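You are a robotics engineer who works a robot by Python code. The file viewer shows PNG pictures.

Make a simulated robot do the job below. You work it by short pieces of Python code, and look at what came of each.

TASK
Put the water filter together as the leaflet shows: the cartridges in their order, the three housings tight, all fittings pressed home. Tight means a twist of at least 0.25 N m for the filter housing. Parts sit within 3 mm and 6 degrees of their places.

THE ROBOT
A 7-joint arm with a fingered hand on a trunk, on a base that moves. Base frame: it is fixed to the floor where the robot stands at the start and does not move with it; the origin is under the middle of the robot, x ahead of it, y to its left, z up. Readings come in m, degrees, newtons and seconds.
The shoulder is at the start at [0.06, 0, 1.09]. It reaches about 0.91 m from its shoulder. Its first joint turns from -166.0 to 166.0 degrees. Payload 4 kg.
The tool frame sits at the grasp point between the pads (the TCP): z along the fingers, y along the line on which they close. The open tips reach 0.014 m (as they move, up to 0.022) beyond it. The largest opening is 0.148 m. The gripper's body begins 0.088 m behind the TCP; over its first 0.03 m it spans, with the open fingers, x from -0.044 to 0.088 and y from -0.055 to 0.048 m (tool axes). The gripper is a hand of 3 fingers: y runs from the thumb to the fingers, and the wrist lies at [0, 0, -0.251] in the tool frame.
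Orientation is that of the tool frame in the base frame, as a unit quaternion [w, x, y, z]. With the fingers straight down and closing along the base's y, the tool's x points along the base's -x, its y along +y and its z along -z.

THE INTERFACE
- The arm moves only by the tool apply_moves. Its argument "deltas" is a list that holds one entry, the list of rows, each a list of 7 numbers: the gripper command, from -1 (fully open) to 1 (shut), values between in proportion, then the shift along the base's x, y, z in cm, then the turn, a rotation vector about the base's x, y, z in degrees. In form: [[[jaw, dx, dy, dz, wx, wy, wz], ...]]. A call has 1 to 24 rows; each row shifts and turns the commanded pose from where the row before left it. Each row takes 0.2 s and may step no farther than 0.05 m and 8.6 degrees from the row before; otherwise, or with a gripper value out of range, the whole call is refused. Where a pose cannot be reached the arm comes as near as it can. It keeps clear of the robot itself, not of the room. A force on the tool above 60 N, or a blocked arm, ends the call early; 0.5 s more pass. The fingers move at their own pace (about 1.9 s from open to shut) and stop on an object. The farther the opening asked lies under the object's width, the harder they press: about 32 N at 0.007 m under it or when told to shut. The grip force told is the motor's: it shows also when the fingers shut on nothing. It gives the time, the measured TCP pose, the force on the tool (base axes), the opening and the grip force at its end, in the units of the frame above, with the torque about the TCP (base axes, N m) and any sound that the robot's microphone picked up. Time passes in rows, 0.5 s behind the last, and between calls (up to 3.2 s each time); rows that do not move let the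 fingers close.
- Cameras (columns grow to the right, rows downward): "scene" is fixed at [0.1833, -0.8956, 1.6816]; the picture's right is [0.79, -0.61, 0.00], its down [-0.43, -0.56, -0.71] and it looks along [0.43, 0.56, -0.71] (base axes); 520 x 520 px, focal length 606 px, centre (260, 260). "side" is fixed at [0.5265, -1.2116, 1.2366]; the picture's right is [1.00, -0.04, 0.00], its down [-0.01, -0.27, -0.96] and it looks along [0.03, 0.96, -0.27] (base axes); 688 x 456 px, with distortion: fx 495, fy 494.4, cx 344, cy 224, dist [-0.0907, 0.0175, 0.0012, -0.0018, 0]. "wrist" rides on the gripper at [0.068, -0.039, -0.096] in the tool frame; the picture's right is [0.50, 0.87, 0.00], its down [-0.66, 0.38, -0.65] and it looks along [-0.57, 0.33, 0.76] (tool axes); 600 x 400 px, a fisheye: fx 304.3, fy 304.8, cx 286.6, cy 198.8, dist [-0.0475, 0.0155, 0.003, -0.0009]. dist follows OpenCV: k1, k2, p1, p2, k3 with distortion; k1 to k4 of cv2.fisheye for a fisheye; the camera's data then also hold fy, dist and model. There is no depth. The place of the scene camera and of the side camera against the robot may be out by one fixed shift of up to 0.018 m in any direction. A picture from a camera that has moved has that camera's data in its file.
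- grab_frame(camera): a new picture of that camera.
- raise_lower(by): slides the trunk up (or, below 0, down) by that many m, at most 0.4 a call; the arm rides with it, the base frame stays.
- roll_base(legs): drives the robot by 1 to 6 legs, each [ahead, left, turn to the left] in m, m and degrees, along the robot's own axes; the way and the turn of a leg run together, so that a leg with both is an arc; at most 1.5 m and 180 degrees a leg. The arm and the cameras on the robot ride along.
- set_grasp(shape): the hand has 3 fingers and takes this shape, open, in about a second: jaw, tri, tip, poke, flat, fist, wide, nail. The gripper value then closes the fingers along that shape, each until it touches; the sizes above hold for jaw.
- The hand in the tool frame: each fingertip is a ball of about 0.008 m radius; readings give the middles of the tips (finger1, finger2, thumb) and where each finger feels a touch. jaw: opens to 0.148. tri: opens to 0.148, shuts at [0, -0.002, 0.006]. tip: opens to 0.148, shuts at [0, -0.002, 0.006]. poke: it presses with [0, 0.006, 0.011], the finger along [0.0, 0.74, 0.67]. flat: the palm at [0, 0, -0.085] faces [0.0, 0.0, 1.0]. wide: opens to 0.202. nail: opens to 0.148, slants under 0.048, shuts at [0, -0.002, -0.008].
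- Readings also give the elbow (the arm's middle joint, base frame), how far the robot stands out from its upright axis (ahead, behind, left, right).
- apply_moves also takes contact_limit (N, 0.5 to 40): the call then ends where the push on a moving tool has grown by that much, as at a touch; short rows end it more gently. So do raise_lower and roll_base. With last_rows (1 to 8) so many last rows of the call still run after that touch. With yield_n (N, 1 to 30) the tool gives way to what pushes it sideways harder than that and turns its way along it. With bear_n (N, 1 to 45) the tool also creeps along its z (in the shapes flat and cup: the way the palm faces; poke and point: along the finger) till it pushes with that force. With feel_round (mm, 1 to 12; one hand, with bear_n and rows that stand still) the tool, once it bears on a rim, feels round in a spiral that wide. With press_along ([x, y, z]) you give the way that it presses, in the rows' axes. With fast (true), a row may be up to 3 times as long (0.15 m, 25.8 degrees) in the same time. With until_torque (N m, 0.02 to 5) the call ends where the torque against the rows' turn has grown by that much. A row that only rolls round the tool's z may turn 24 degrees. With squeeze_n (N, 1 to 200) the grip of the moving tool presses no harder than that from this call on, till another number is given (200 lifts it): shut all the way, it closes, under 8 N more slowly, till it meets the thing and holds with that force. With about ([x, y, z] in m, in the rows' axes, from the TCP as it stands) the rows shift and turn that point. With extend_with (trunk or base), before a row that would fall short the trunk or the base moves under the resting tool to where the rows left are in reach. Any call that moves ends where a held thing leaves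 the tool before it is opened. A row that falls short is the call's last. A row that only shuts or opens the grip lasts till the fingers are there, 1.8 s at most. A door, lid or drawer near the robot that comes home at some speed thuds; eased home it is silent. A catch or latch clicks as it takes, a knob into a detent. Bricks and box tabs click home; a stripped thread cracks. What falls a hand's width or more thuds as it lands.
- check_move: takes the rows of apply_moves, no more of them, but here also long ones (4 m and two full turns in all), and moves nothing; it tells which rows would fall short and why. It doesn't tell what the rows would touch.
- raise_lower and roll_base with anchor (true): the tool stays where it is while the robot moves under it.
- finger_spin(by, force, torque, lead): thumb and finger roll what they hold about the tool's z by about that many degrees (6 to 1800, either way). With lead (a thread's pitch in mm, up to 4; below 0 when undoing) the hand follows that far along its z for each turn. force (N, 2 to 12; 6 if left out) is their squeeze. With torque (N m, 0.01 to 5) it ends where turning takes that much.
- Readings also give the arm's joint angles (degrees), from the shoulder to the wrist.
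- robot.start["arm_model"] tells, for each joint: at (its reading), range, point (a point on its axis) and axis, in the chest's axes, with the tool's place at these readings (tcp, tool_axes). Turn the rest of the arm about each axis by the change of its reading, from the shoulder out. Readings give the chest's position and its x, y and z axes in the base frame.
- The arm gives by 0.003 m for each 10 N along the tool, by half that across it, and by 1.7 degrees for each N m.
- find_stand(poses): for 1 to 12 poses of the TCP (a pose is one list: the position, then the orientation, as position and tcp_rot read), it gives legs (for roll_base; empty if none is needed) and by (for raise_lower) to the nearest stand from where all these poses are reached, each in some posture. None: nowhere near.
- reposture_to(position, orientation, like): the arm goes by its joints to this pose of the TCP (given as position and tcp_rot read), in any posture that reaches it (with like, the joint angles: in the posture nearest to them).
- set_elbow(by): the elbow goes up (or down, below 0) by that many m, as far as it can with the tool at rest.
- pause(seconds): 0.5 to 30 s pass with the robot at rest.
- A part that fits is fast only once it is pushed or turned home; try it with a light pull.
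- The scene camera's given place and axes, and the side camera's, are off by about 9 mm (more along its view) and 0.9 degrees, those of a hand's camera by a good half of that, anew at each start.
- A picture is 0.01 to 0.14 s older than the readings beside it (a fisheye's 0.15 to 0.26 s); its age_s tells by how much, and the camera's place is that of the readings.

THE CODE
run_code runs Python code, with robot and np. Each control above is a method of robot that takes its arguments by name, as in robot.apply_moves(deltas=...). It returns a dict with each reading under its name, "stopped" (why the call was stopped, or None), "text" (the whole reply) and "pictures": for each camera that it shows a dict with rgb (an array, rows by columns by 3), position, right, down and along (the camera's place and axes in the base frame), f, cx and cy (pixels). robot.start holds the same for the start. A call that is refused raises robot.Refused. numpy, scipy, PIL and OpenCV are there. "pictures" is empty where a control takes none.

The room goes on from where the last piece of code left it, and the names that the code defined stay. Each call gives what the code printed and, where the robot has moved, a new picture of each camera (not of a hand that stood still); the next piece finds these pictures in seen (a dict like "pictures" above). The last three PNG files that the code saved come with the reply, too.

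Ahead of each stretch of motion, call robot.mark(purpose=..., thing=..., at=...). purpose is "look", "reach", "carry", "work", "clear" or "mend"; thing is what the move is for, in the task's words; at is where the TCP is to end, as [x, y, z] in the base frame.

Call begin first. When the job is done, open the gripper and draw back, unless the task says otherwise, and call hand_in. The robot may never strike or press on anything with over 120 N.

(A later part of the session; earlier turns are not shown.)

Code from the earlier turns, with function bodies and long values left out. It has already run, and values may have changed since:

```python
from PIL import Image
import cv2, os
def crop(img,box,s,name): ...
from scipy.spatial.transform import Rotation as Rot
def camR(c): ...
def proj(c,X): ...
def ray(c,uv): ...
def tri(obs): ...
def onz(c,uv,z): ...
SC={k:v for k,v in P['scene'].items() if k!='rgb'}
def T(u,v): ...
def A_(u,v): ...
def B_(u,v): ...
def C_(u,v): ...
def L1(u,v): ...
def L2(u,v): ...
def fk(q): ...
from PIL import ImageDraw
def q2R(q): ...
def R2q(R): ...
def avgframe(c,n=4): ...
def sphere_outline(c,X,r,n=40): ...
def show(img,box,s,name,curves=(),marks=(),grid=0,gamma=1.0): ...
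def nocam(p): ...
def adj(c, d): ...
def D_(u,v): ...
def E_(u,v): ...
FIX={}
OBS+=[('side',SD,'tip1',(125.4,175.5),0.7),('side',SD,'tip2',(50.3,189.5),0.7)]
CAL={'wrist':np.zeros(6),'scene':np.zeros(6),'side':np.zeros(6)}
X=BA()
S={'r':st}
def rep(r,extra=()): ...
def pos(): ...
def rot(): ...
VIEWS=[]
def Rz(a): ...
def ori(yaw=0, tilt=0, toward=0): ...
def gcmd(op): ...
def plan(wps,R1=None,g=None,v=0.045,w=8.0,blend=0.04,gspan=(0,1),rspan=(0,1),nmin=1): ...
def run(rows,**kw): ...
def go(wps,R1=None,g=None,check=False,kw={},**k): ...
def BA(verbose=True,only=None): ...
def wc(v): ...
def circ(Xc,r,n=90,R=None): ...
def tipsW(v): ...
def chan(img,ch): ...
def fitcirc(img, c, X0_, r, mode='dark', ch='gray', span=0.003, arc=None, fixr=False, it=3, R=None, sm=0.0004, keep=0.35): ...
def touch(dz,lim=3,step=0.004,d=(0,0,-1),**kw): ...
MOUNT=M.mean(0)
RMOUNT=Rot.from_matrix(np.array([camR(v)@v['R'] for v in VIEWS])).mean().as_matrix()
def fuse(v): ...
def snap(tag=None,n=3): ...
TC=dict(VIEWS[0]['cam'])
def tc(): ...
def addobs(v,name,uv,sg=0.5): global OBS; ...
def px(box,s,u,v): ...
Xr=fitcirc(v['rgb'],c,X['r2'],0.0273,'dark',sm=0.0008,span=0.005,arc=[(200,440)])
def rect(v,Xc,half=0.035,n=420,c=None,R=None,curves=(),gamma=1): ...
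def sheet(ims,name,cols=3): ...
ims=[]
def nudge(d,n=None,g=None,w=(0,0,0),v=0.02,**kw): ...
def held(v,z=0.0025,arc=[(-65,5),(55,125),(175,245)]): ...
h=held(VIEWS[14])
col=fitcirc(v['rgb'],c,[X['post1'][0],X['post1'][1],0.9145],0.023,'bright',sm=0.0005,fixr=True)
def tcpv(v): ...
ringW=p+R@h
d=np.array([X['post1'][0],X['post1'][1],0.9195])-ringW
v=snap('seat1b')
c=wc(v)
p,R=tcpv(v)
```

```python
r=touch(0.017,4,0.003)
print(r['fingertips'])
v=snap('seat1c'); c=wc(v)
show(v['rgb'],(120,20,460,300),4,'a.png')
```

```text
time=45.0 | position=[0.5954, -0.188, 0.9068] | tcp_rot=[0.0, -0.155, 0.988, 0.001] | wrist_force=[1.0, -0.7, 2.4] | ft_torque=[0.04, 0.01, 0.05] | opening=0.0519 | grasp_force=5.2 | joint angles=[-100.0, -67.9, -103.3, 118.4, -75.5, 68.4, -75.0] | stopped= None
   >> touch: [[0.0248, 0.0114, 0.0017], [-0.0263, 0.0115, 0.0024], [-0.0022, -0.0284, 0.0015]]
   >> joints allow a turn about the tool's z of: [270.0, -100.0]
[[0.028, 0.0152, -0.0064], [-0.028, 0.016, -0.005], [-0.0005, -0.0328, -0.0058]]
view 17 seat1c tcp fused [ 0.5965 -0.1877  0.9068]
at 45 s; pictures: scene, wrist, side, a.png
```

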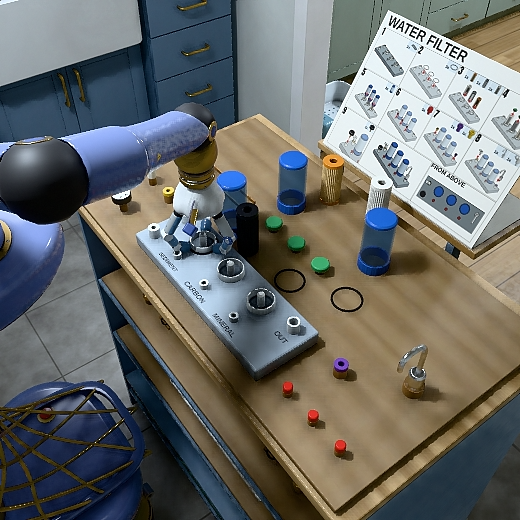

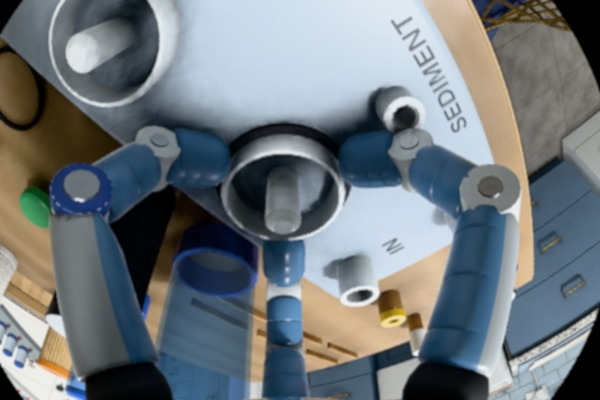

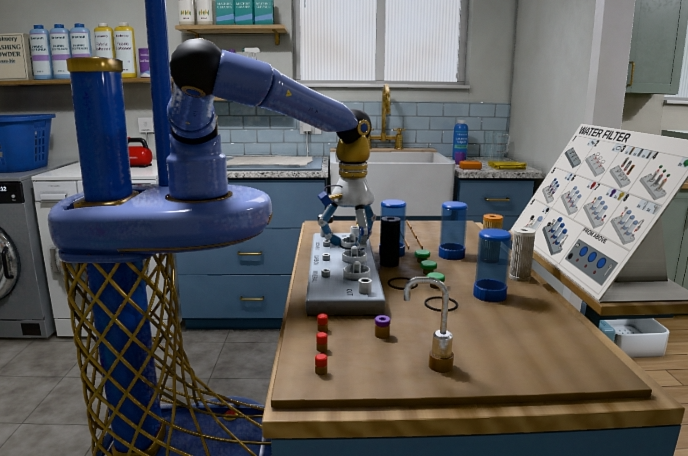

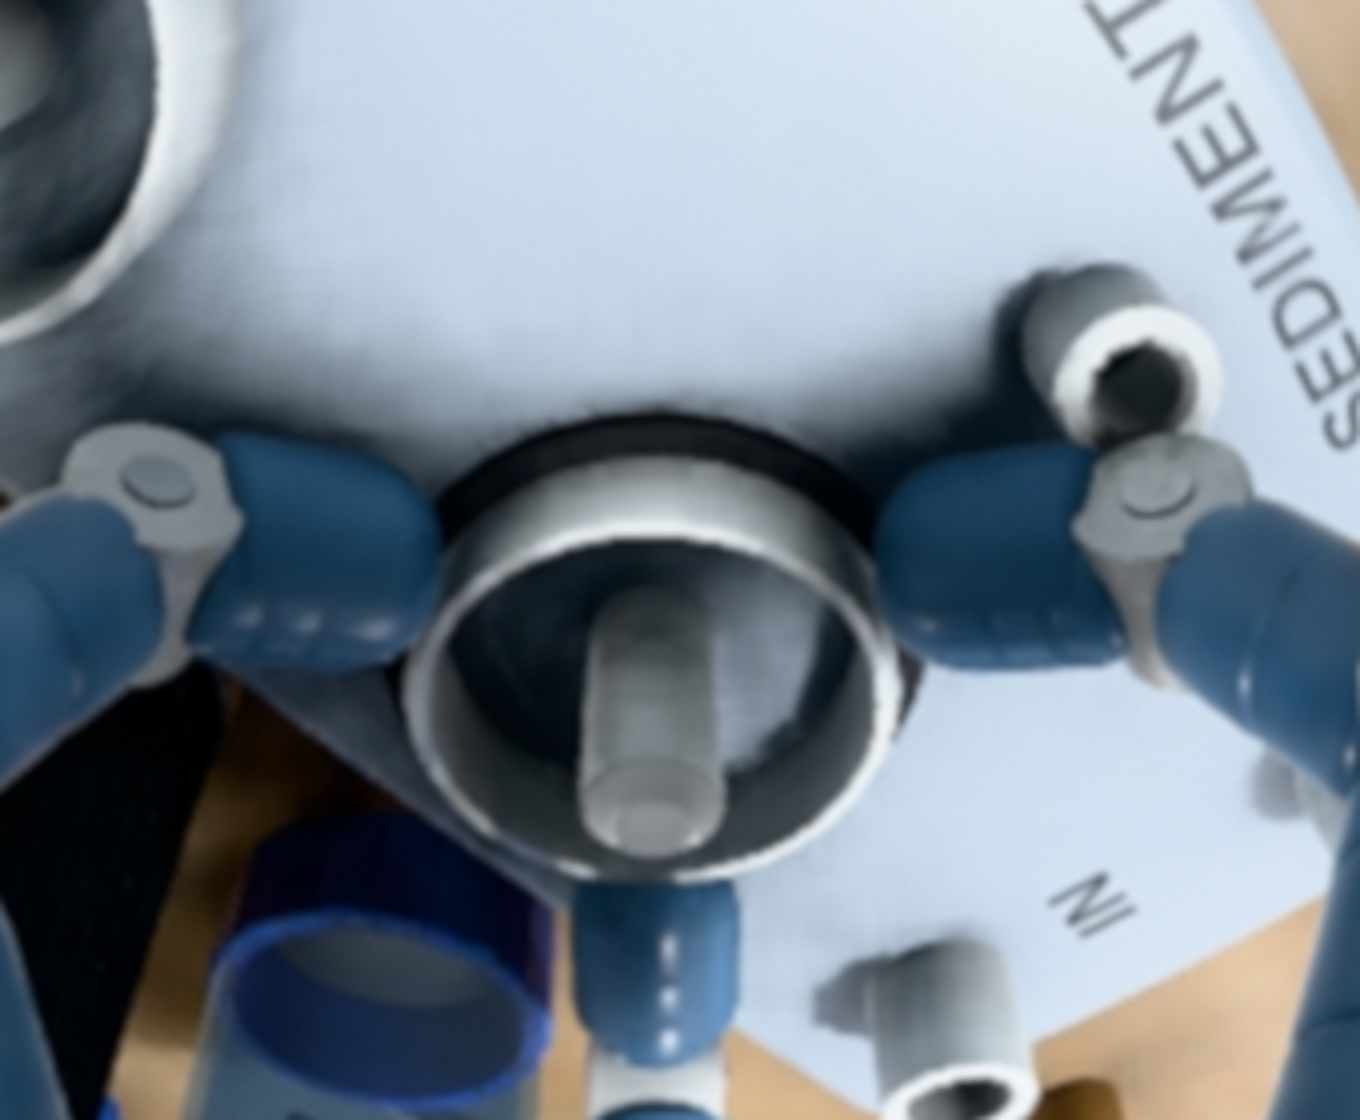

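```python
robot.mark(purpose='clear',thing='O-ring',at=[0.596,-0.188,0.95])
g=gcmd(0.056)
run([[g,0,0,0.15,0,0,0],[g,0,0,0.2,0,0,0],[g,0,0,0.8,0,0,0],[g,0,0,1.5,0,0,0],[g,0,0,1.5,0,0,0]])
v=snap('seat1d')
show(v['rgb'],(120,20,460,300),4,'a.png')
t=tc()
def fingerpt(uv,ang,w):
    d=ray(t,uv)[0]; a=np.radians(ang); e=np.array([np.cos(a),np.sin(a),0]); n=np.array([-np.sin(a),np.cos(a),0])
    if n@t['position']<0: n=-n
    s=(w-n@t['position'])/(n@d); Xp=t['position']+s*d; return round(Xp@e,4),round(Xp[2],4)
for nm,j2,kn,j2t,knt in (('open',E_(1191,287),E_(1243,469),E_(234,283),E_(192,463)),('nail0.0516',px((120,20),4,1156,488),(490,186.5),px((120,20),4,157,478),(80,183.5)),('nail.058',px((120,60),4,1191,310),(493,187),px((120,60),4,155,343),(72,184)),('tip.064',px((120,60),4,1170,296),(475,186),px((120,60),4,213,343),(91,183)),('tip.048',px((120,60),4,1109,317),(463,187),px((120,60),4,298,379),(107,185)),('nailshut',px((120,60),4,909,417),px((120,60),4,1245,529),px((120,60),4,406,419),(136,189))):
    print(nm,'f1 j2',fingerpt(j2,30,0.010),'kn',fingerpt(kn,30,0.0115),'thumb j2',fingerpt(j2t,270,0.010),'kn',fingerpt(knt,270,0.0115))
```

```text
time=46.5 | position=[0.5959, -0.1878, 0.9457] | tcp_rot=[-0.001, -0.155, 0.988, 0.001] | wrist_force=[0.5, 0.6, -0.1] | ft_torque=[-0.03, 0.02, 0.0] | opening=0.0555 | grasp_force=0.0 | joint angles=[-98.2, -64.5, -98.4, 118.0, -70.2, 71.4, -77.0] | stopped= None
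   >> joints allow a turn about the tool's z of: [280.0, -100.0]
view 18 seat1d tcp fused [ 0.5959 -0.1878  0.9459]
open f1 j2 (np.float64(0.078), np.float64(-0.0192)) kn (np.float64(0.0662), np.float64(-0.0516)) thumb j2 (np.float64(0.0782), np.float64(-0.0195)) kn (np.float64(0.0656), np.float64(-0.0509))
nail0.0516 f1 j2 (np.float64(0.0518), np.float64(-0.0184)) kn (np.float64(0.0648), np.float64(-0.0505)) thumb j2 (np.float64(0.0528), np.float64(-0.0182)) kn (np.float64(0.0649), np.float64(-0.05))
nail.058 f1 j2 (np.float64(0.0552), np.float64(-0.0181)) kn (np.float64(0.0654), np.float64(-0.0511)) thumb j2 (np.float64(0.0518), np.float64(-0.0214)) kn (np.float64(0.0667), np.float64(-0.0513))
tip.064 f1 j2 (np.float64(0.0544), np.float64(-0.0151)) kn (np.float64(0.0613), np.float64(-0.0483)) thumb j2 (np.float64(0.0475), np.float64(-0.0183)) kn (np.float64(0.0624), np.float64(-0.0483))
tip.048 f1 j2 (np.float64(0.0488), np.float64(-0.0145)) kn (np.float64(0.0582), np.float64(-0.047)) thumb j2 (np.float64(0.0398), np.float64(-0.0181)) kn (np.float64(0.0583), np.float64(-0.0467))
nailshut f1 j2 (np.float64(0.0297), np.float64(-0.0163)) kn (np.float64(0.0499), np.float64(-0.044)) thumb j2 (np.float64(0.0301), np.float64(-0.0172)) kn (np.float64(0.0508), np.float64(-0.0438))
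at 46 s; pictures: scene, wrist, side, a.png
```

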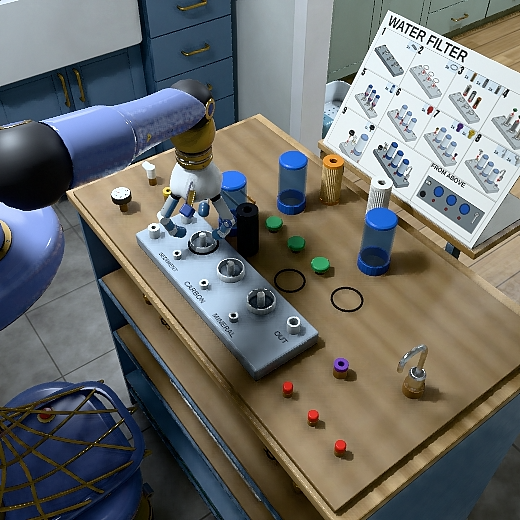

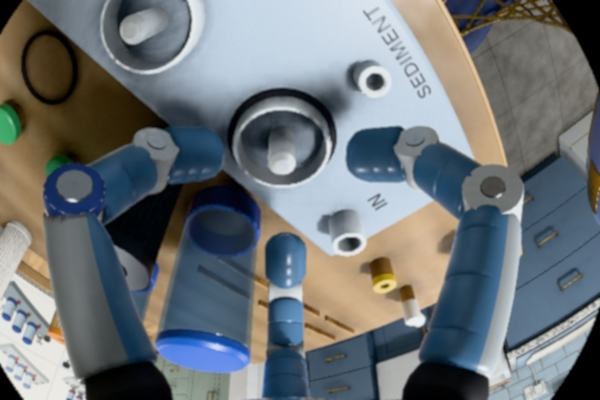

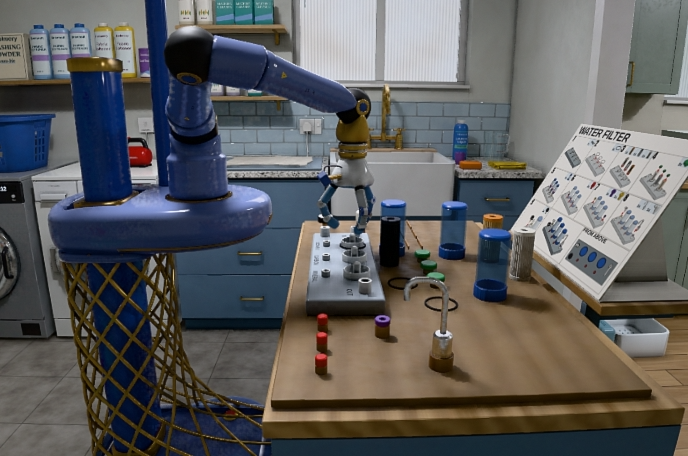

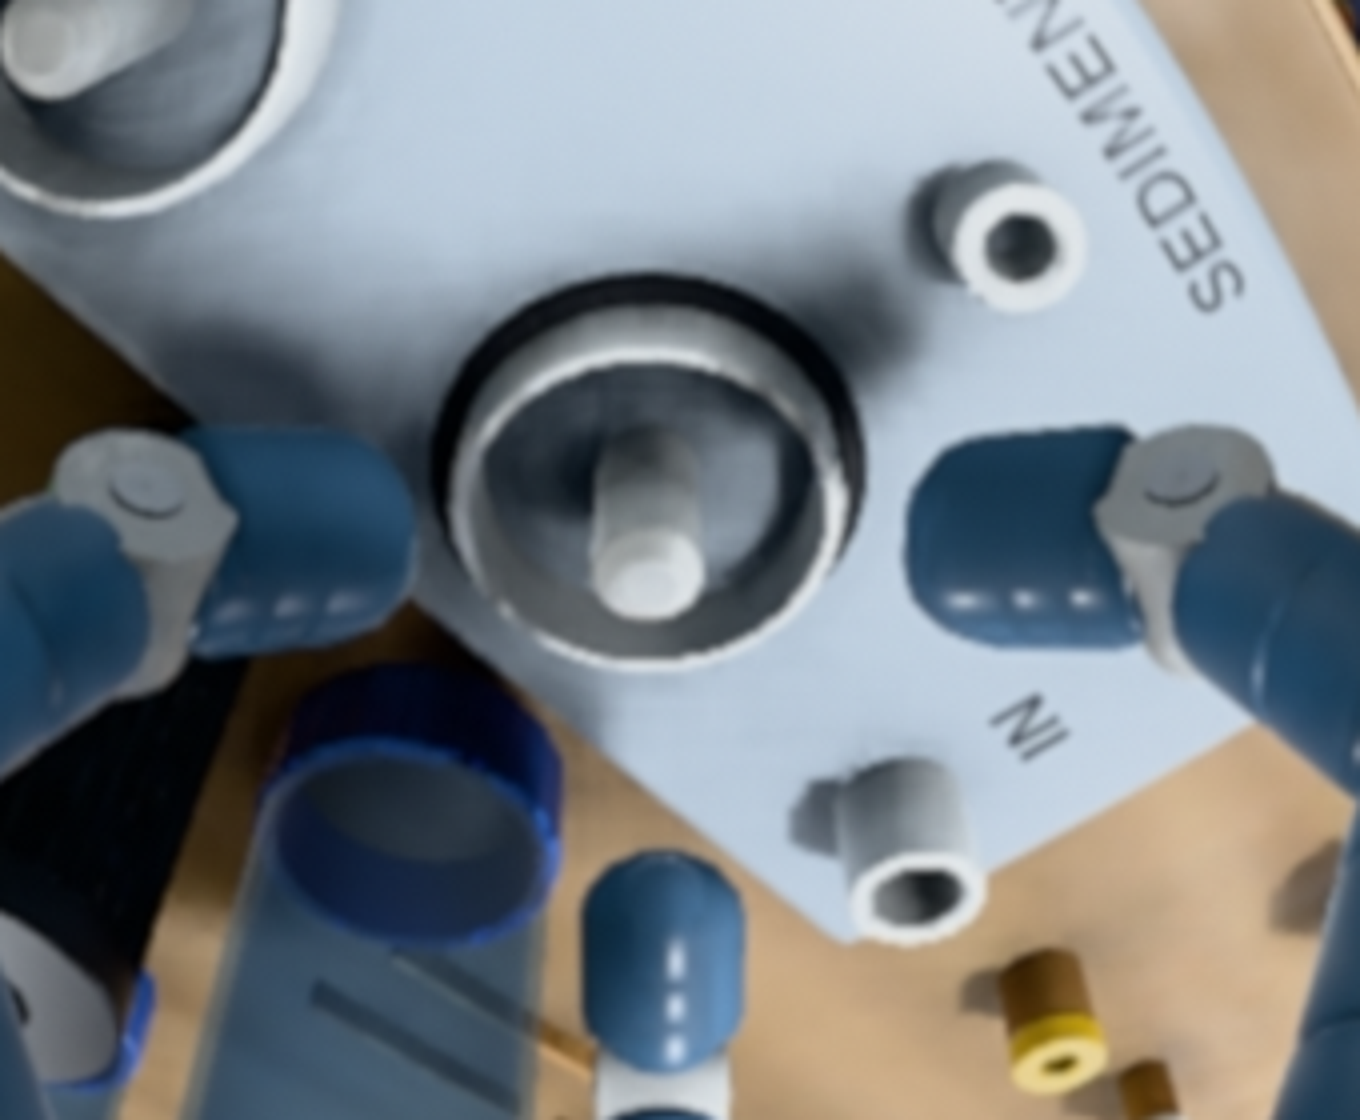

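```python
ZT=0.872; ZP=0.902
for i,m,box,s in ((18,{'post1':(649,581),'v1':(1021,246),'portIN':(916,896),'yellow':(1061,1063),'cornerFR':(845,944)},(120,20),4),):
    for k,uv in m.items(): addobs(VIEWS[i],k,px(box,s,*uv))
addobs(VIEWS[17],'post1',px((120,20),4,653,826),0.7)
BA(verbose=False)
for k in X: print(k,X[k],end='; ')
print()
def fing(shape,op):
    ops=[0,0.016,0.048,0.064,0.148]
    kn=np.array([np.interp(op,ops,[0.046,0.050,0.058,0.062,0.066]),np.interp(op,ops,[-.043,-.0445,-.047,-.048,-.051])])
    j2=np.array([np.interp(op,ops,[0.022,0.029,0.044,0.051,0.078]),np.interp(op,ops,[-.014,-.015,-.016,-.0165,-.019])])
    tp=np.array([op/2+0.008,0.006])
    if shape=='nail' and op<0.074:
        o=[0,0.052,0.064,0.074]
        kn=np.array([np.interp(op,o,[.050,.065,.0645,.063]),np.interp(op,o,[-.044,-.050,-.050,-.049])])
        j2=np.array([np.interp(op,o,[.030,.0525,.054,.055]),np.interp(op,o,[-.017,-.0185,-.0185,-.017])])
        tp[1]=np.interp(op,o,[-.0065,-.006,.0025,.006])
    return np.array([[0.036,-0.092],kn,j2,tp])
def handspheres(shape,op):
    F=fing(shape,op); Ps=[];Rs=[];N=[]
    for a,nm in((30,'f1'),(150,'f2'),(270,'th')):
        e=np.array([np.cos(np.radians(a)),np.sin(np.radians(a)),0])
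        for k in range(3):
            for t in np.linspace(0,1,7)[:-1 if k<2 else None]:
                q=F[k]*(1-t)+F[k+1]*t; Ps.append(e*q[0]+[0,0,q[1]]); Rs.append((0.012,0.0115,0.0105)[k] if t==0 else (0.0105,0.0095,0.009)[k]); N.append(f'{nm}{k}')
    for a in range(0,360,10):
        e=np.array([np.cos(np.radians(a)),np.sin(np.radians(a)),0])
        for z in(-0.093,-0.105,-0.12,-0.135): Ps.append(e*0.040+[0,0,z]);Rs.append(0.008);N.append('body')
        for r_ in(0.03,0.02,0.008): Ps.append(e*r_+[0,0,-0.093]);Rs.append(0.008);N.append('palm')
        for z in(-0.16,-0.19,-0.22,-0.25): Ps.append(e*0.032+[0,0,z]);Rs.append(0.012);N.append('wrist')
    Ps.append([0.076,-0.044,-0.106]);Rs.append(0.02);N.append('cam')
    return np.array(Ps),np.array(Rs),N
OB={}
def cyl(n,xy,r,z0,z1): OB[n]=(float(xy[0]),float(xy[1]),r,z0,z1)
for i in '123':
    cyl('collar'+i,X['post'+i],0.0245,ZP,0.916); cyl('post'+i,X['post'+i],0.006,ZP,0.931); cyl('v'+i,X['v'+i],0.008,ZP,0.915)
    cyl('g'+i,X['g'+i],0.016,ZT,0.895); cyl('red'+i,X['red'+i],0.008,ZT,0.897)
for k in('portIN','portOUT','portG'): cyl(k,X[k],0.011,ZP,0.924)
for k in('hA','hB','hC'): cyl(k,X[k],0.031,ZT,0.992)
for k in('black','orange','white'): cyl(k,X[k],0.021,ZT,0.972)
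cyl('yellow',X['yellow'],0.011,ZT,0.9);cyl('purple',X['purple'],0.011,ZT,0.9);cyl('gauge',X['gauge'],0.02,ZT,0.917);cyl('elbow',X['elbow']+[0,0.006,0],0.016,ZT,0.918)
cyl('tap',X['tapbody'],0.016,ZT,0.925);cyl('tapneck',X['tapbody']+[-0.025,0,0],0.03,0.925,1.005)
def clearance(p,R,shape,op,skip=(),extra=None,table=False):
    Ps,Rs,N=handspheres(shape,op)
    if extra is not None: Ps=np.r_[Ps,extra[0]];Rs=np.r_[Rs,extra[1]];N=N+['held']*len(extra[1])
    W=np.array(p)+Ps@R.T; out=[]
    for n,(x,y,r,z0,z1) in OB.items():
        if n in skip: continue
        dr=np.hypot(W[:,0]-x,W[:,1]-y)-r; dz=np.maximum(W[:,2]-z1,z0-W[:,2])
        d=np.hypot(np.maximum(dr,0),np.maximum(dz,0))+np.minimum(np.maximum(dr,dz),0)-Rs
        j=d.argmin(); out.append((round(float(d[j]),4),n,N[j]))
    if 'plate' not in skip:
        c=(X['cornerFL']+X['cornerFR']+X['cornerNL']+X['cornerNR'])/4; q=(W-c)@Rz(-0.9)
        D=np.stack([np.abs(q[:,0])-0.0645,np.abs(q[:,1])-0.1945,W[:,2]-ZP],1)
        d=np.linalg.norm(np.maximum(D,0),axis=1)+np.minimum(D.max(1),0)-Rs; j=d.argmin(); out.append((round(float(d[j]),4),'plate',N[j]))
    if table:
        d=W[:,2]-ZT-Rs; j=d.argmin(); out.append((round(float(d[j]),4),'table',N[j]))
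    return sorted(out)[:3]
def pathclear(rows,shape,skip=(),extra=None,p=None,R=None):
    p=pos().copy() if p is None else np.array(p,float);R=rot() if R is None else R; best=(9,)
    for i,r in enumerate(rows):
        for f in(0.5,0.5):
            p=p+np.array(r[1:4])/100*f; R=Rot.from_rotvec(np.radians(r[4:7])*f).as_matrix()@R
            c=clearance(p,R,shape,(1-r[0])*0.074,skip,extra)[0]
            if c[0]<best[0]: best=c+(i,)
    return best
for y in range(-45,15,5): print('r2',y,clearance([X['r2'][0],X['r2'][1],0.876],ori(y),'nail',0.055)[:2])
for y in range(-45,45,15): print('r3',y,clearance([X['r3'][0],X['r3'][1],0.876],ori(y),'nail',0.055)[:2])
for k in '23':
  for y in range(-30,30,10): print('seat',k,y,clearance([X['post'+k][0],X['post'+k][1],0.9065],ori(y),'nail',0.055,skip=('plate','collar'+k))[:2])
```

```text
black [ 0.6747 -0.2217  0.9715]; cornerFL [ 0.5124 -0.0845  0.9004]; cornerFR [ 0.6384 -0.0856  0.9004]; cornerNL [ 0.5055 -0.4703  0.9004]; cornerNR [ 0.6327 -0.4719  0.9003]; elbow [0.6315 0.0623 0.9163]; g1 [ 0.7461 -0.2108  0.8937]; g2 [ 0.7442 -0.2815  0.8937]; g3 [ 0.7433 -0.3508  0.8937]; gauge [0.5407 0.0224 0.9165]; hA [ 0.6884 -0.1547  0.9905]; hB [ 0.8197 -0.1755  0.9906]; hC [ 0.8335 -0.3978  0.9906]; orange [ 0.8963 -0.2075  0.9715]; portG [ 0.5378 -0.1118  0.9229]; portIN [ 0.6079 -0.1133  0.9233]; portOUT [ 0.6027 -0.4423  0.9233]; post1 [ 0.5966 -0.1882  0.9285]; post2 [ 0.5948 -0.2786  0.9285]; post3 [ 0.5938 -0.3683  0.9285]; purple [ 0.6207 -0.5382  0.9001]; r1 [0.8589 0.042  0.8739]; r2 [ 0.6838 -0.3361  0.8739]; r3 [ 0.7359 -0.4324  0.8739]; red1 [ 0.5311 -0.5163  0.8955]; red2 [ 0.5306 -0.5762  0.8956]; red3 [ 0.5295 -0.6359  0.8956]; tabFL [0.4753 0.1681 0.8598]; tabNL [ 0.4616 -0.7196  0.8598]; tapbody [ 0.6889 -0.6301  0.9217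]; taptip [ 0.639  -0.6292  0.9706]; v1 [ 0.5402 -0.1878  0.9136]; v2 [ 0.539  -0.2773  0.9136]; v3 [ 0.538  -0.3669  0.9136]; white [ 0.9228 -0.3139  0.9714]; yellow [ 0.6298 -0.0078  0.8989]; 
r2 -45 [(-0.0119, 'g3', 'f22'), (-0.0007, 'plate', 'th1')]
r2 -40 [(-0.0119, 'g3', 'f22'), (0.0029, 'plate', 'th1')]
r2 -35 [(-0.011, 'g3', 'f22'), (0.0068, 'plate', 'th1')]
r2 -30 [(-0.0104, 'g3', 'f22'), (0.0094, 'plate', 'f11')]
r2 -25 [(-0.0061, 'g3', 'f22'), (0.0054, 'plate', 'f11')]
r2 -20 [(-0.0016, 'g3', 'f22'), (0.0016, 'plate', 'f11')]
r2 -15 [(-0.0018, 'plate', 'f11'), (0.003, 'g3', 'f22')]
r2 -10 [(-0.0047, 'plate', 'f11'), (0.0076, 'g3', 'f22')]
r2 -5 [(-0.007, 'plate', 'f11'), (0.0079, 'collar2', 'f11')]
r2 0 [(-0.0096, 'plate', 'f11'), (0.0052, 'g2', 'f22')]
r2 5 [(-0.0117, 'plate', 'f11'), (0.0032, 'g2', 'f22')]
r2 10 [(-0.0126, 'plate', 'f12'), (0.0022, 'g2', 'f22')]
r3 -45 [(0.0106, 'g3', 'f12'), (0.0196, 'hC', 'f21')]
r3 -30 [(0.0051, 'hC', 'f21'), (0.0228, 'g3', 'f12')]
r3 -15 [(-0.0033, 'hC', 'f21'), (0.0364, 'g3', 'f12')]
r3 0 [(-0.0011, 'hC', 'f21'), (0.0394, 'plate', 'f11')]
r3 15 [(0.0104, 'hC', 'f21'), (0.0269, 'g3', 'f22')]
r3 30 [(0.0141, 'g3', 'f22'), (0.0245, 'hC', 'body')]
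seat 2 -30 [(0.0172, 'collar3', 'th2'), (0.0192, 'collar1', 'f12')]
seat 2 -20 [(0.0105, 'collar3', 'th2'), (0.0159, 'black', 'f21')]
seat 2 -10 [(0.0061, 'collar3', 'th2'), (0.0071, 'black', 'f21')]
seat 2 0 [(0.0016, 'black', 'f21'), (0.0048, 'collar3', 'th2')]
seat 2 10 [(0.0014, 'black', 'f21'), (0.0029, 'v2', 'f12')]
seat 2 20 [(-0.0027, 'v2', 'f12'), (0.0064, 'black', 'f21')]
seat 3 -30 [(0.0182, 'collar2', 'f12'), (0.0205, 'post3', 'f22')]
seat 3 -20 [(0.0148, 'portOUT', 'th2'), (0.0205, 'post3', 'f22')]
seat 3 -10 [(0.0069, 'portOUT', 'th2'), (0.0179, 'v3', 'f12')]
seat 3 0 [(0.0014, 'portOUT', 'th2'), (0.0104, 'v3', 'f12')]
seat 3 10 [(0.0004, 'portOUT', 'th2'), (0.0029, 'v3', 'f12')]
seat 3 20 [(-0.0027, 'v3', 'f12'), (0.0045, 'portOUT', 'th2')]
at 46 s; pictures: none, as the robot has not moved
```

```python
rows=plan([[0.59,-0.29,0.955],[0.682,-0.336,0.945],[0.6838,-0.3361,0.918]],ori(-17.5),v=0.04,rspan=(0.3,0.9),blend=0.05)
print(len(rows),pathclear(rows,'nail'))
print(robot.check_move(deltas=[rows])['text'])
```

```text
11 (0.0078, 'hA', 'f21', 1)
every row is in reach
fingertips at the last pose, as now bent (base frame): [[0.659, -0.31, 0.922], [0.718, -0.328, 0.922], [0.673, -0.37, 0.922]]
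at 46 s; pictures: scene, wrist, side
```

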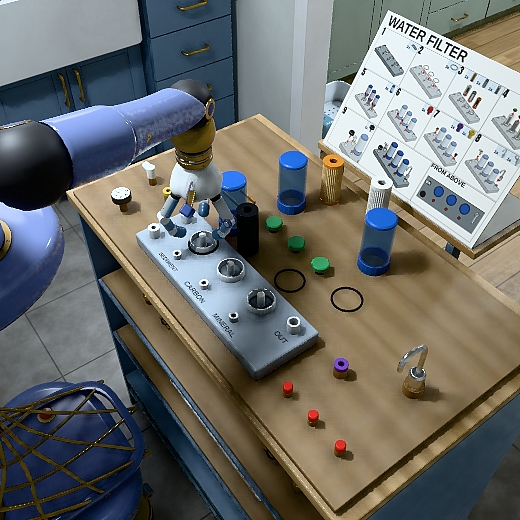

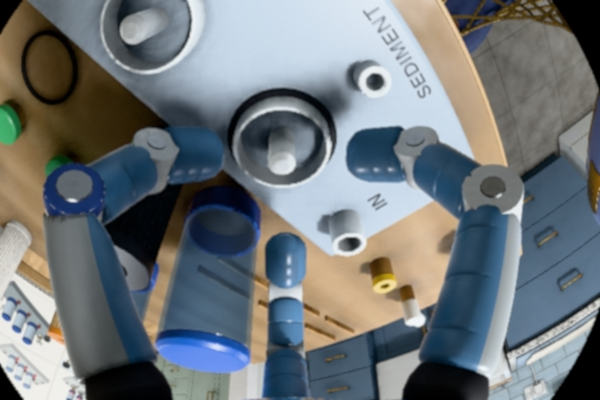

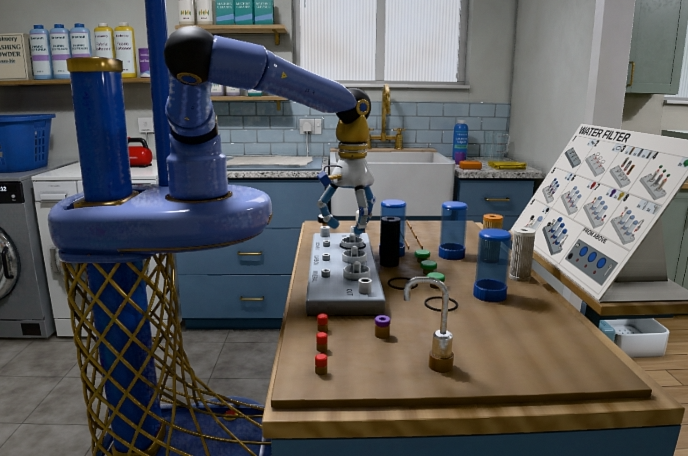

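```python
robot.mark(purpose='reach',thing='O-ring',at=[0.684,-0.336,0.876])
rows=plan([[0.58,-0.285,0.965],[0.682,-0.336,0.95],[0.6838,-0.3361,0.915]],ori(-17.5),v=0.04,rspan=(0.3,0.9),blend=0.05)
print(pathclear(rows,'nail'))
run(rows)
v=snap('r2'); c=wc(v)
a=fitcirc(v['rgb'],c,X['r2'],0.0271,'dark',sm=0.0008,span=0.004); print(a[:3]); p,R=tcpv(v); print(p)
show(v['rgb'],(100,0,480,300),3.5,'a.png',[proj(c,circ(a[0],a[1])),proj(c,circ(X['g3'],0.016)),proj(c,circ(X['g2'],0.016)),proj(c,np.linspace(X['cornerFR'],X['cornerNR'],200))])
```

```text
(0.0087, 'hA', 'f21', 0)
time=49.0 | position=[0.6839, -0.335, 0.9171] | tcp_rot=[-0.001, 0.149, 0.989, 0.002] | wrist_force=[1.0, 0.7, 0.1] | ft_torque=[-0.02, 0.0, 0.0] | opening=0.0555 | grasp_force=0.1 | joint angles=[-109.1, -70.6, -111.9, 80.1, -65.9, 73.2, -71.2] | stopped= None
   >> joints allow a turn about the tool's z of: [260.0, -100.0]
view 19 r2 tcp fused [ 0.6844 -0.3357  0.9175]
(array([ 0.6831, -0.336 ,  0.8739]), np.float64(0.026784906235879757), np.float64(0.14930648242843583))
[ 0.6844 -0.3357  0.9175]
at 49 s; pictures: scene, wrist, side, a.png
```

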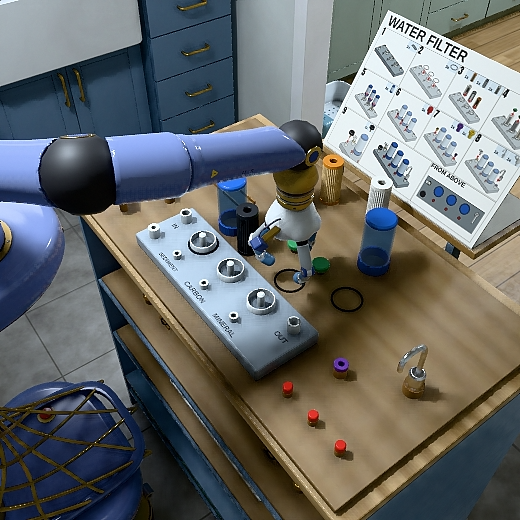

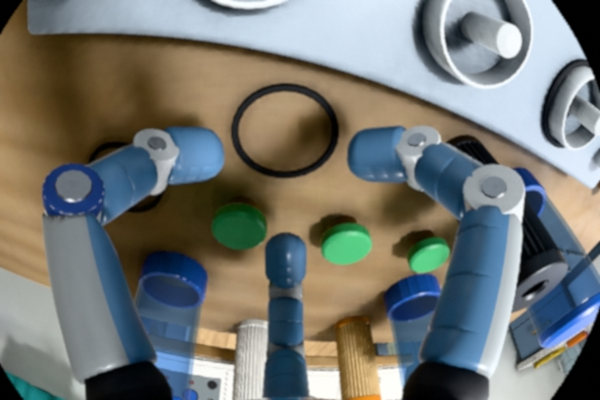

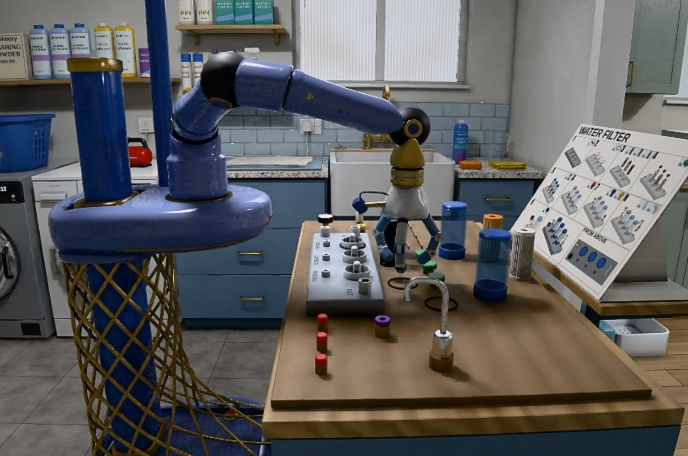

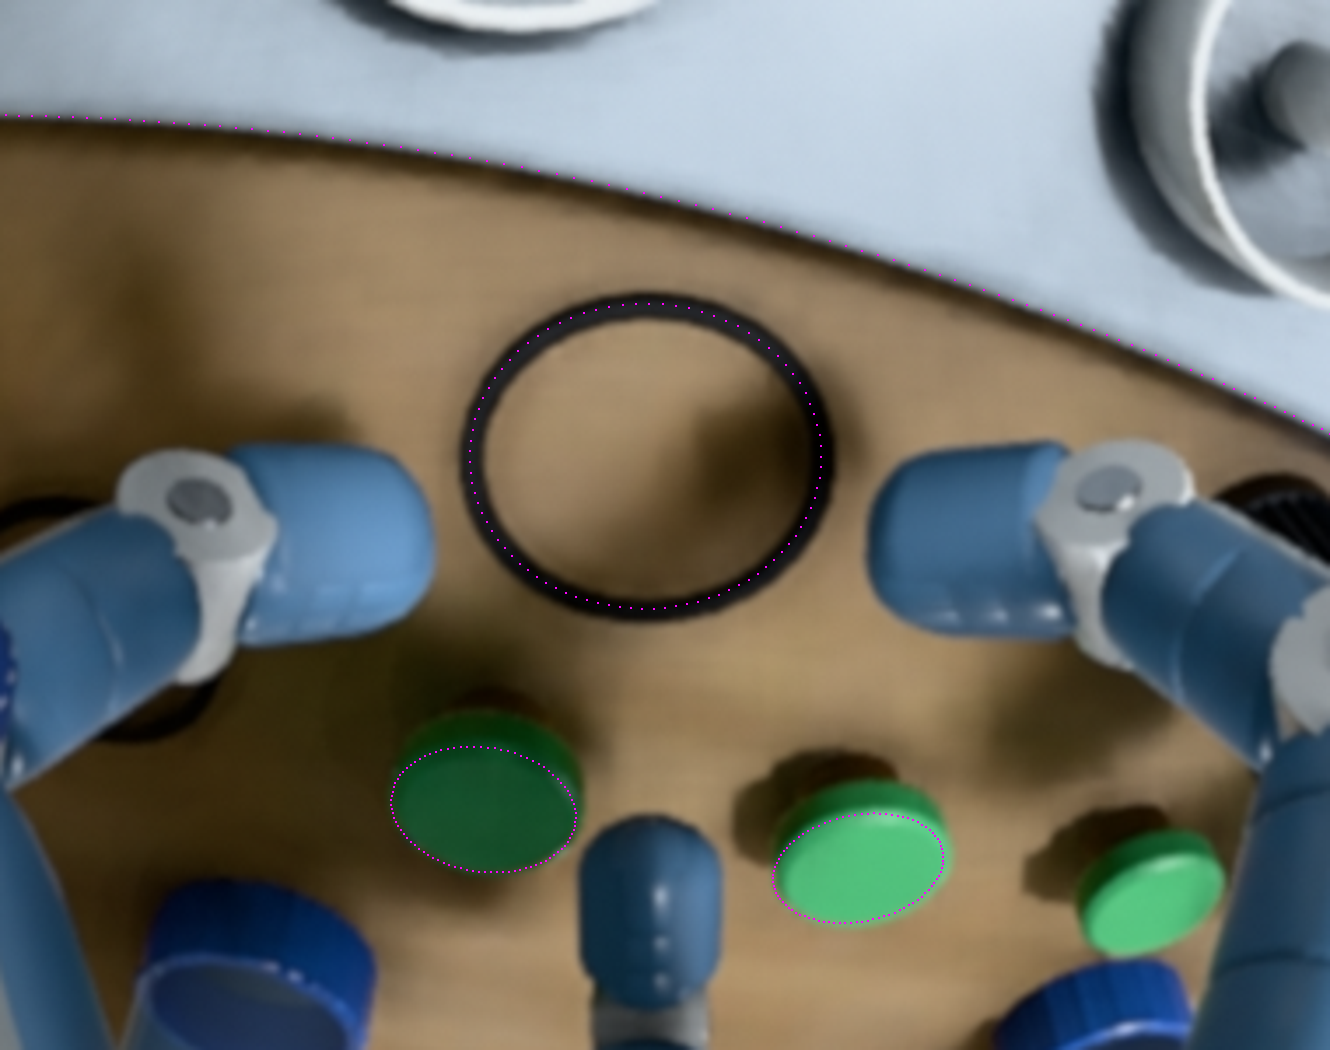

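```python
def ringgrip():
    r=run([[S['g'],0,0,-0.2,0,0,0],[gcmd(0.051),0,0,-0.25,0,0,0],[gcmd(0.042),0,0,-0.05,0,0,0],[gcmd(0.042),0,0,0,0,0,0],[gcmd(0.042),0,0,0,0,0,0]],squeeze_n=5)
    print(r['fingertips']); return r
addobs(v,'r2',proj(c,a[0])[0],0.4)
g=S['g']
run([[g,-0.11,0.03,-0.8,0,0,0],[g,0,0,-1.0,0,0,0]])
r=touch(0.028,5,0.004)
print(r['fingertips'])
if pos()[2]<0.8795:
    r=ringgrip()
    if 0.05<r['opening']<0.054 and r['grasp_force']>4:
        g=S['g']; robot.mark(purpose='carry',thing='O-ring',at=[0.595,-0.279,0.907])
        r=run([[g,0,0,0.4,0,0,0],[g,0,0,0.6,0,0,0],[g,0,0,0.8,0,0,0],[g,0,0,1.0,0,0,0]])
v=snap('r2lift',2)
show(v['rgb'],(120,60,460,320),4,'a.png')
```

```text
time=49.8 | position=[0.6823, -0.3365, 0.8987] | tcp_rot=[-0.002, 0.148, 0.989, 0.002] | wrist_force=[-0.5, -0.4, -0.3] | ft_torque=[0.02, -0.01, 0.02] | opening=0.0555 | grasp_force=0.0 | joint angles=[-109.1, -72.0, -113.0, 80.7, -67.2, 71.5, -70.7] | stopped= None
   >> joints allow a turn about the tool's z of: [250.0, -100.0]
time=51.7 | position=[0.6846, -0.3357, 0.8782] | tcp_rot=[-0.001, 0.15, 0.989, 0.002] | wrist_force=[3.7, 0.5, 1.5] | ft_torque=[0.01, 0.08, -0.13] | opening=0.0554 | grasp_force=0.0 | joint angles=[-109.9, -73.8, -114.4, 80.2, -68.5, 70.0, -70.2] | stopped= stopped in row 7: the force on the tool changed by as much as was asked; the commanded pose now lies on the row's line, as far along as the tool got
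   >> touch: [[0.058, 0.0267, -0.0235], -, [-0.0007, -0.0342, 0.0064]]
   >> joints allow a turn about the tool's z of: [250.0, -100.0]
   >> stopped in row 7: the force on the tool changed by as much as was asked; the commanded pose now lies on the row's line, as far along as the tool got
[[0.0298, 0.0181, -0.0029], [-0.0315, 0.0186, -0.0034], [-0.0002, -0.0361, -0.0027]]
time=53.0 | position=[0.6818, -0.3352, 0.8761] | tcp_rot=[-0.002, 0.149, 0.989, 0.004] | wrist_force=[1.8, 0.8, 7.3] | ft_torque=[0.04, 0.1, -0.09] | opening=0.0526 | grasp_force=4.7 | joint angles=[-110.3, -73.1, -115.9, 80.1, -67.0, 68.9, -70.9] | stopped= None
   >> mean force: [2.09, 0.18, 7.83]
   >> touch: [[0.0241, 0.0147, 0.0003], [-0.0245, 0.0149, 0.0002], [0.0006, -0.0291, -0.0001]]
   >> joints allow a turn about the tool's z of: [250.0, -100.0]
[[0.0279, 0.0175, -0.0051], [-0.029, 0.0164, -0.0051], [0.0003, -0.0329, -0.0049]]
time=54.7 | position=[0.6838, -0.3353, 0.9006] | tcp_rot=[0.0, 0.148, 0.989, 0.002] | wrist_force=[-0.3, 0.1, -0.1] | ft_torque=[0.05, 0.03, 0.03] | opening=0.0391 | grasp_force=5.6 | joint angles=[-109.6, -70.8, -114.3, 80.7, -65.6, 70.7, -71.1] | stopped= stopped in row 4: the held thing left the tool; the commanded pose is now the measured one
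   >> joints allow a turn about the tool's z of: [260.0, -100.0]
   >> stopped in row 4: the held thing left the tool; the commanded pose is now the measured one
view 20 r2lift tcp fused [ 0.6837 -0.3359  0.9007]
at 55 s; pictures: scene, wrist, side, a.png
```

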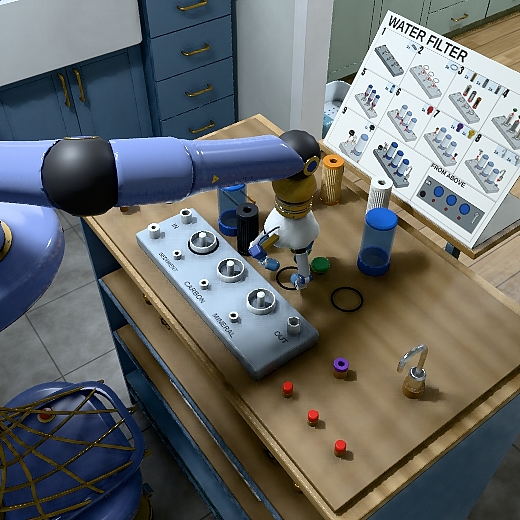

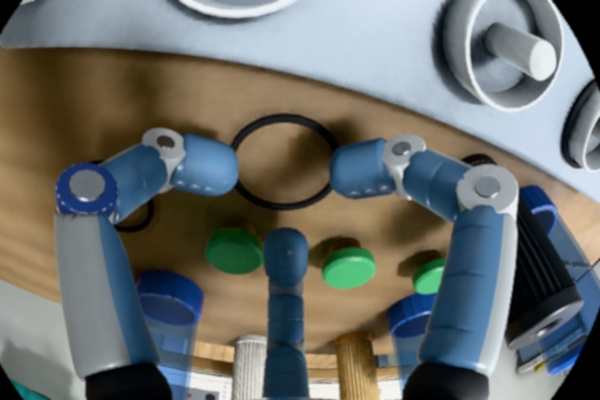

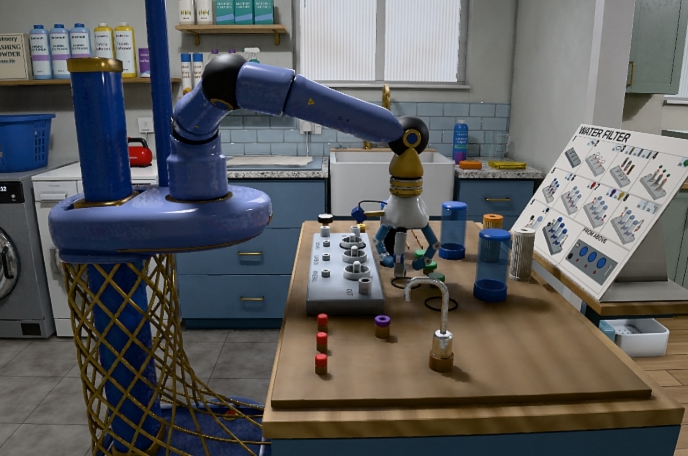

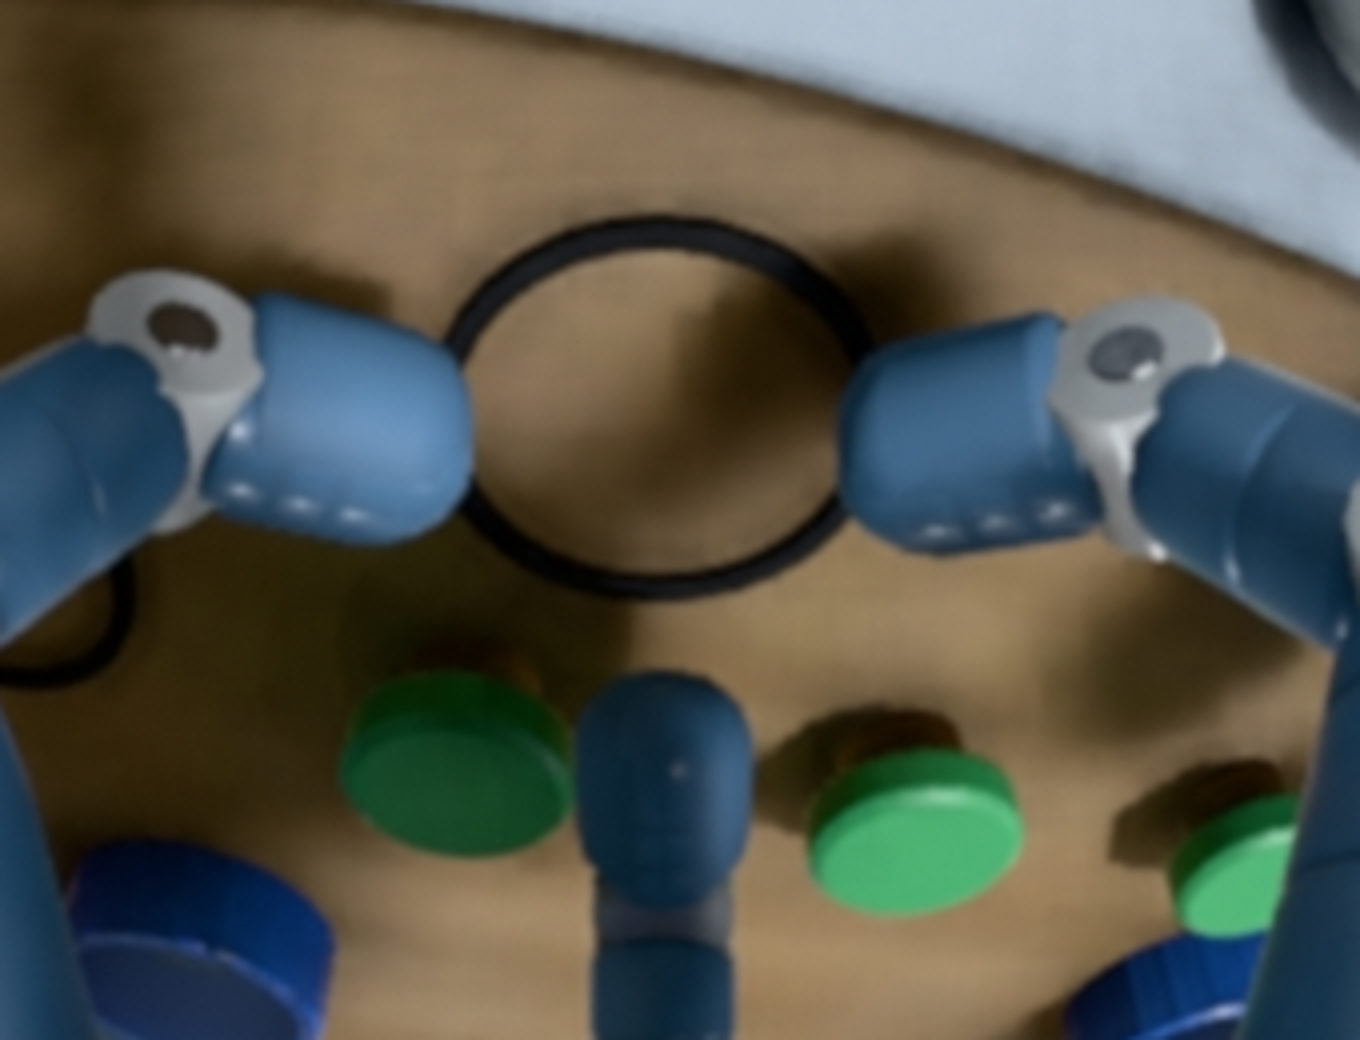

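```python
v=VIEWS[-1]; c=wc(v)
a=fitcirc(v['rgb'],c,X['r2'],0.027,'dark',sm=0.0008,span=0.004,arc=[(-40,70),(140,240)]); print(a[:3]); p,R=tcpv(v); print(p)
for i in (19,20):
    for k in ('g1','g2','g3'):
        print(i,k,fitcirc(VIEWS[i]['rgb'],wc(VIEWS[i]),X[k],0.017,'down',ch='gr',span=0.003,arc=[(-100+30*(3-int(k[1])),80+30*(3-int(k[1])))])[:3])
for k in('g1','g2','g3'): cyl(k,X[k],0.017,ZT,0.894)
for y in np.arange(-24,-14,1.0): print(y,clearance([a[0][0]+0.0002,a[0][1]+0.0005,0.876],ori(y),'nail',0.055)[:2])
show(v['rgb'],(120,60,460,320),4,'a.png',[proj(c,circ(a[0],a[1]))])
```

```text
(array([ 0.6838, -0.3361,  0.8739]), 0.027, 9)
[ 0.6837 -0.3359  0.9007]
19 g1 (array([ 0.7458, -0.2104,  0.8937]), np.float64(0.015913958973299405), np.float64(0.16723874585248058))
19 g2 (array([ 0.7447, -0.2802,  0.8937]), np.float64(0.015948085522764693), np.float64(0.18508129053196667))
19 g3 (array([ 0.7432, -0.3505,  0.8937]), np.float64(0.016184950759706246), np.float64(0.11591339864927552))
20 g1 (array([ 0.7479, -0.2068,  0.8937]), np.float64(0.018154874381111144), np.float64(0.22239261207706448))
20 g2 (array([ 0.7484, -0.2792,  0.8937]), np.float64(0.016059361951150854), np.float64(0.1443201007096835))
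20 g3 (array([ 0.7463, -0.3513,  0.8937]), np.float64(0.016446753994160276), np.float64(0.1230931910449727))
-24.0 [(-0.0058, 'g3', 'f22'), (0.0048, 'plate', 'f11')]
-23.0 [(-0.0049, 'g3', 'f22'), (0.004, 'plate', 'f11')]
-22.0 [(-0.004, 'g3', 'f22'), (0.0032, 'plate', 'f11')]
-21.0 [(-0.003, 'g3', 'f22'), (0.0025, 'plate', 'f11')]
-20.0 [(-0.0021, 'g3', 'f22'), (0.0018, 'plate', 'f11')]
-19.0 [(-0.0012, 'g3', 'f22'), (0.001, 'plate', 'f11')]
-18.0 [(-0.0003, 'g3', 'f22'), (0.0003, 'plate', 'f11')]
-17.0 [(-0.0003, 'plate', 'f11'), (0.0006, 'g3', 'f22')]
-16.0 [(-0.001, 'plate', 'f11'), (0.0015, 'g3', 'f22')]
-15.0 [(-0.0017, 'plate', 'f11'), (0.0025, 'g3', 'f22')]
at 55 s; pictures: a.png
```

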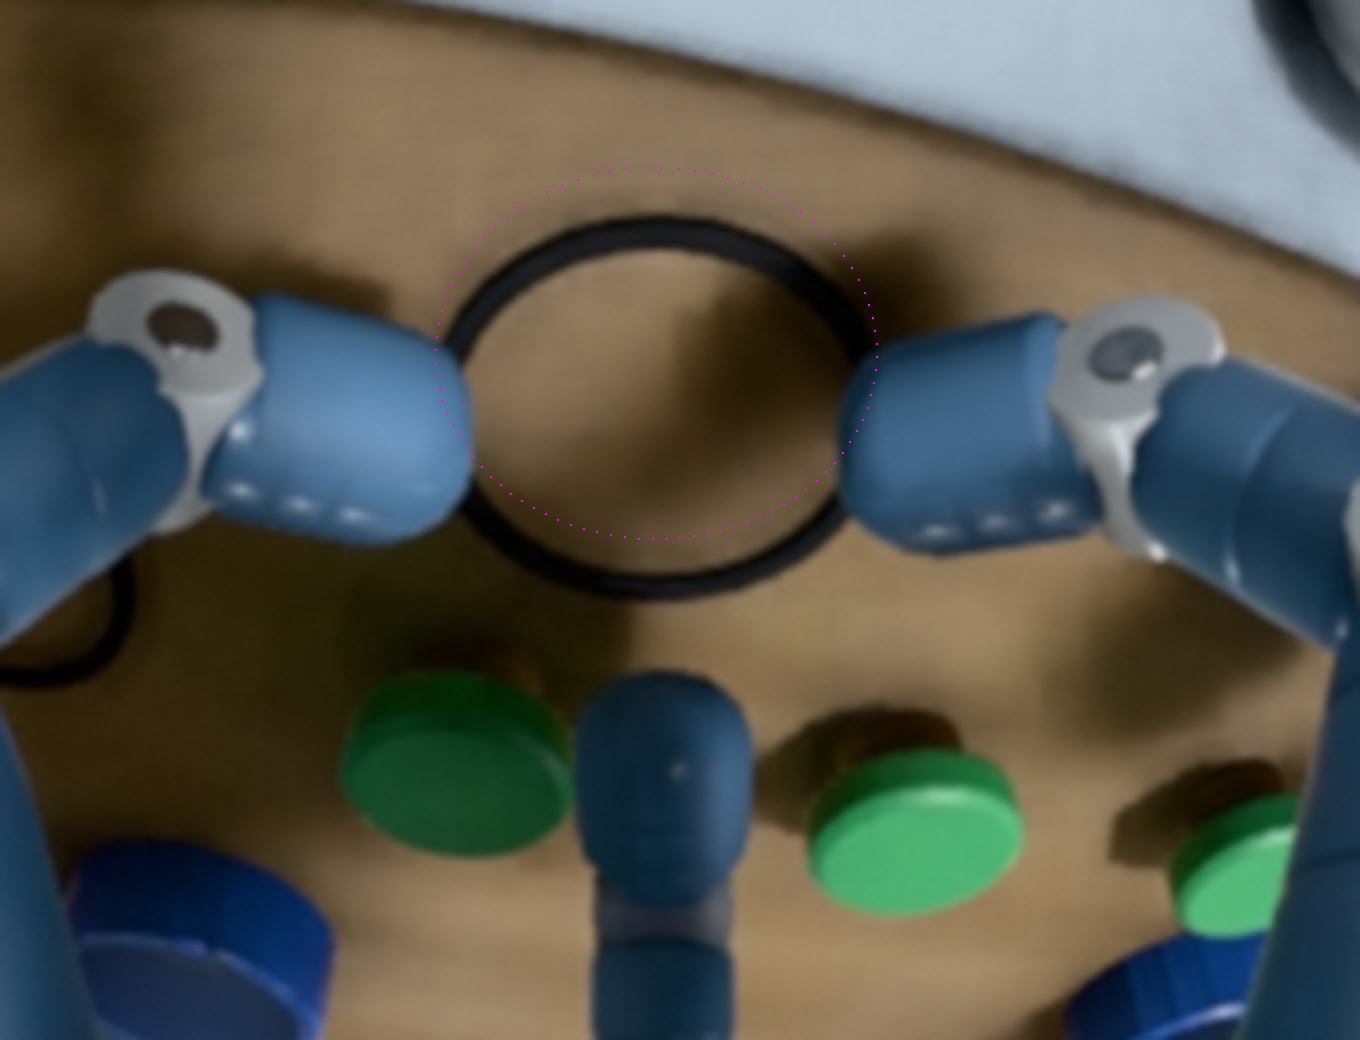

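```python
v=snap('r2again'); c=wc(v)
a=fitcirc(v['rgb'],c,X['r2']+[0.004,0.001,0],0.027,'dark',sm=0.0008,span=0.006,arc=[(-40,70),(140,240)]); print(a[:3]); p,R=tcpv(v); print(p, v['position'], VIEWS[-2]['position'])
for k in ('g2','g3'):
    print(k,fitcirc(v['rgb'],c,X[k],0.017,'down',ch='gr',span=0.003,arc=[(-100+30*(3-int(k[1])),80+30*(3-int(k[1])))])[:3])
show(v['rgb'],(120,60,460,320),4,'a.png',[proj(c,circ(a[0],a[1]))])
sc_=avgframe('scene'); cs=adj(SC,CAL['scene'])
show(sc_['rgb'],(240,220,380,330),8,'b.png',[proj(cs,circ(X['r2'],0.027)),proj(cs,circ(X['r3'],0.027))])
```

```text
view 21 r2again tcp fused [ 0.6837 -0.3359  0.9007]
(array([ 0.6915, -0.3345,  0.8739]), np.float64(0.027303311124541502), np.float64(0.07902038608687684))
[ 0.6837 -0.3359  0.9007] [ 0.607  -0.3539  0.9962] [ 0.607  -0.3539  0.9962]
g2 (array([ 0.7484, -0.2792,  0.8937]), np.float64(0.016056119140811908), np.float64(0.11284462283132207))
g3 (array([ 0.7463, -0.3514,  0.8937]), np.float64(0.016400466559955095), np.float64(0.10980443480129026))
at 55 s; pictures: a.png, b.png
```

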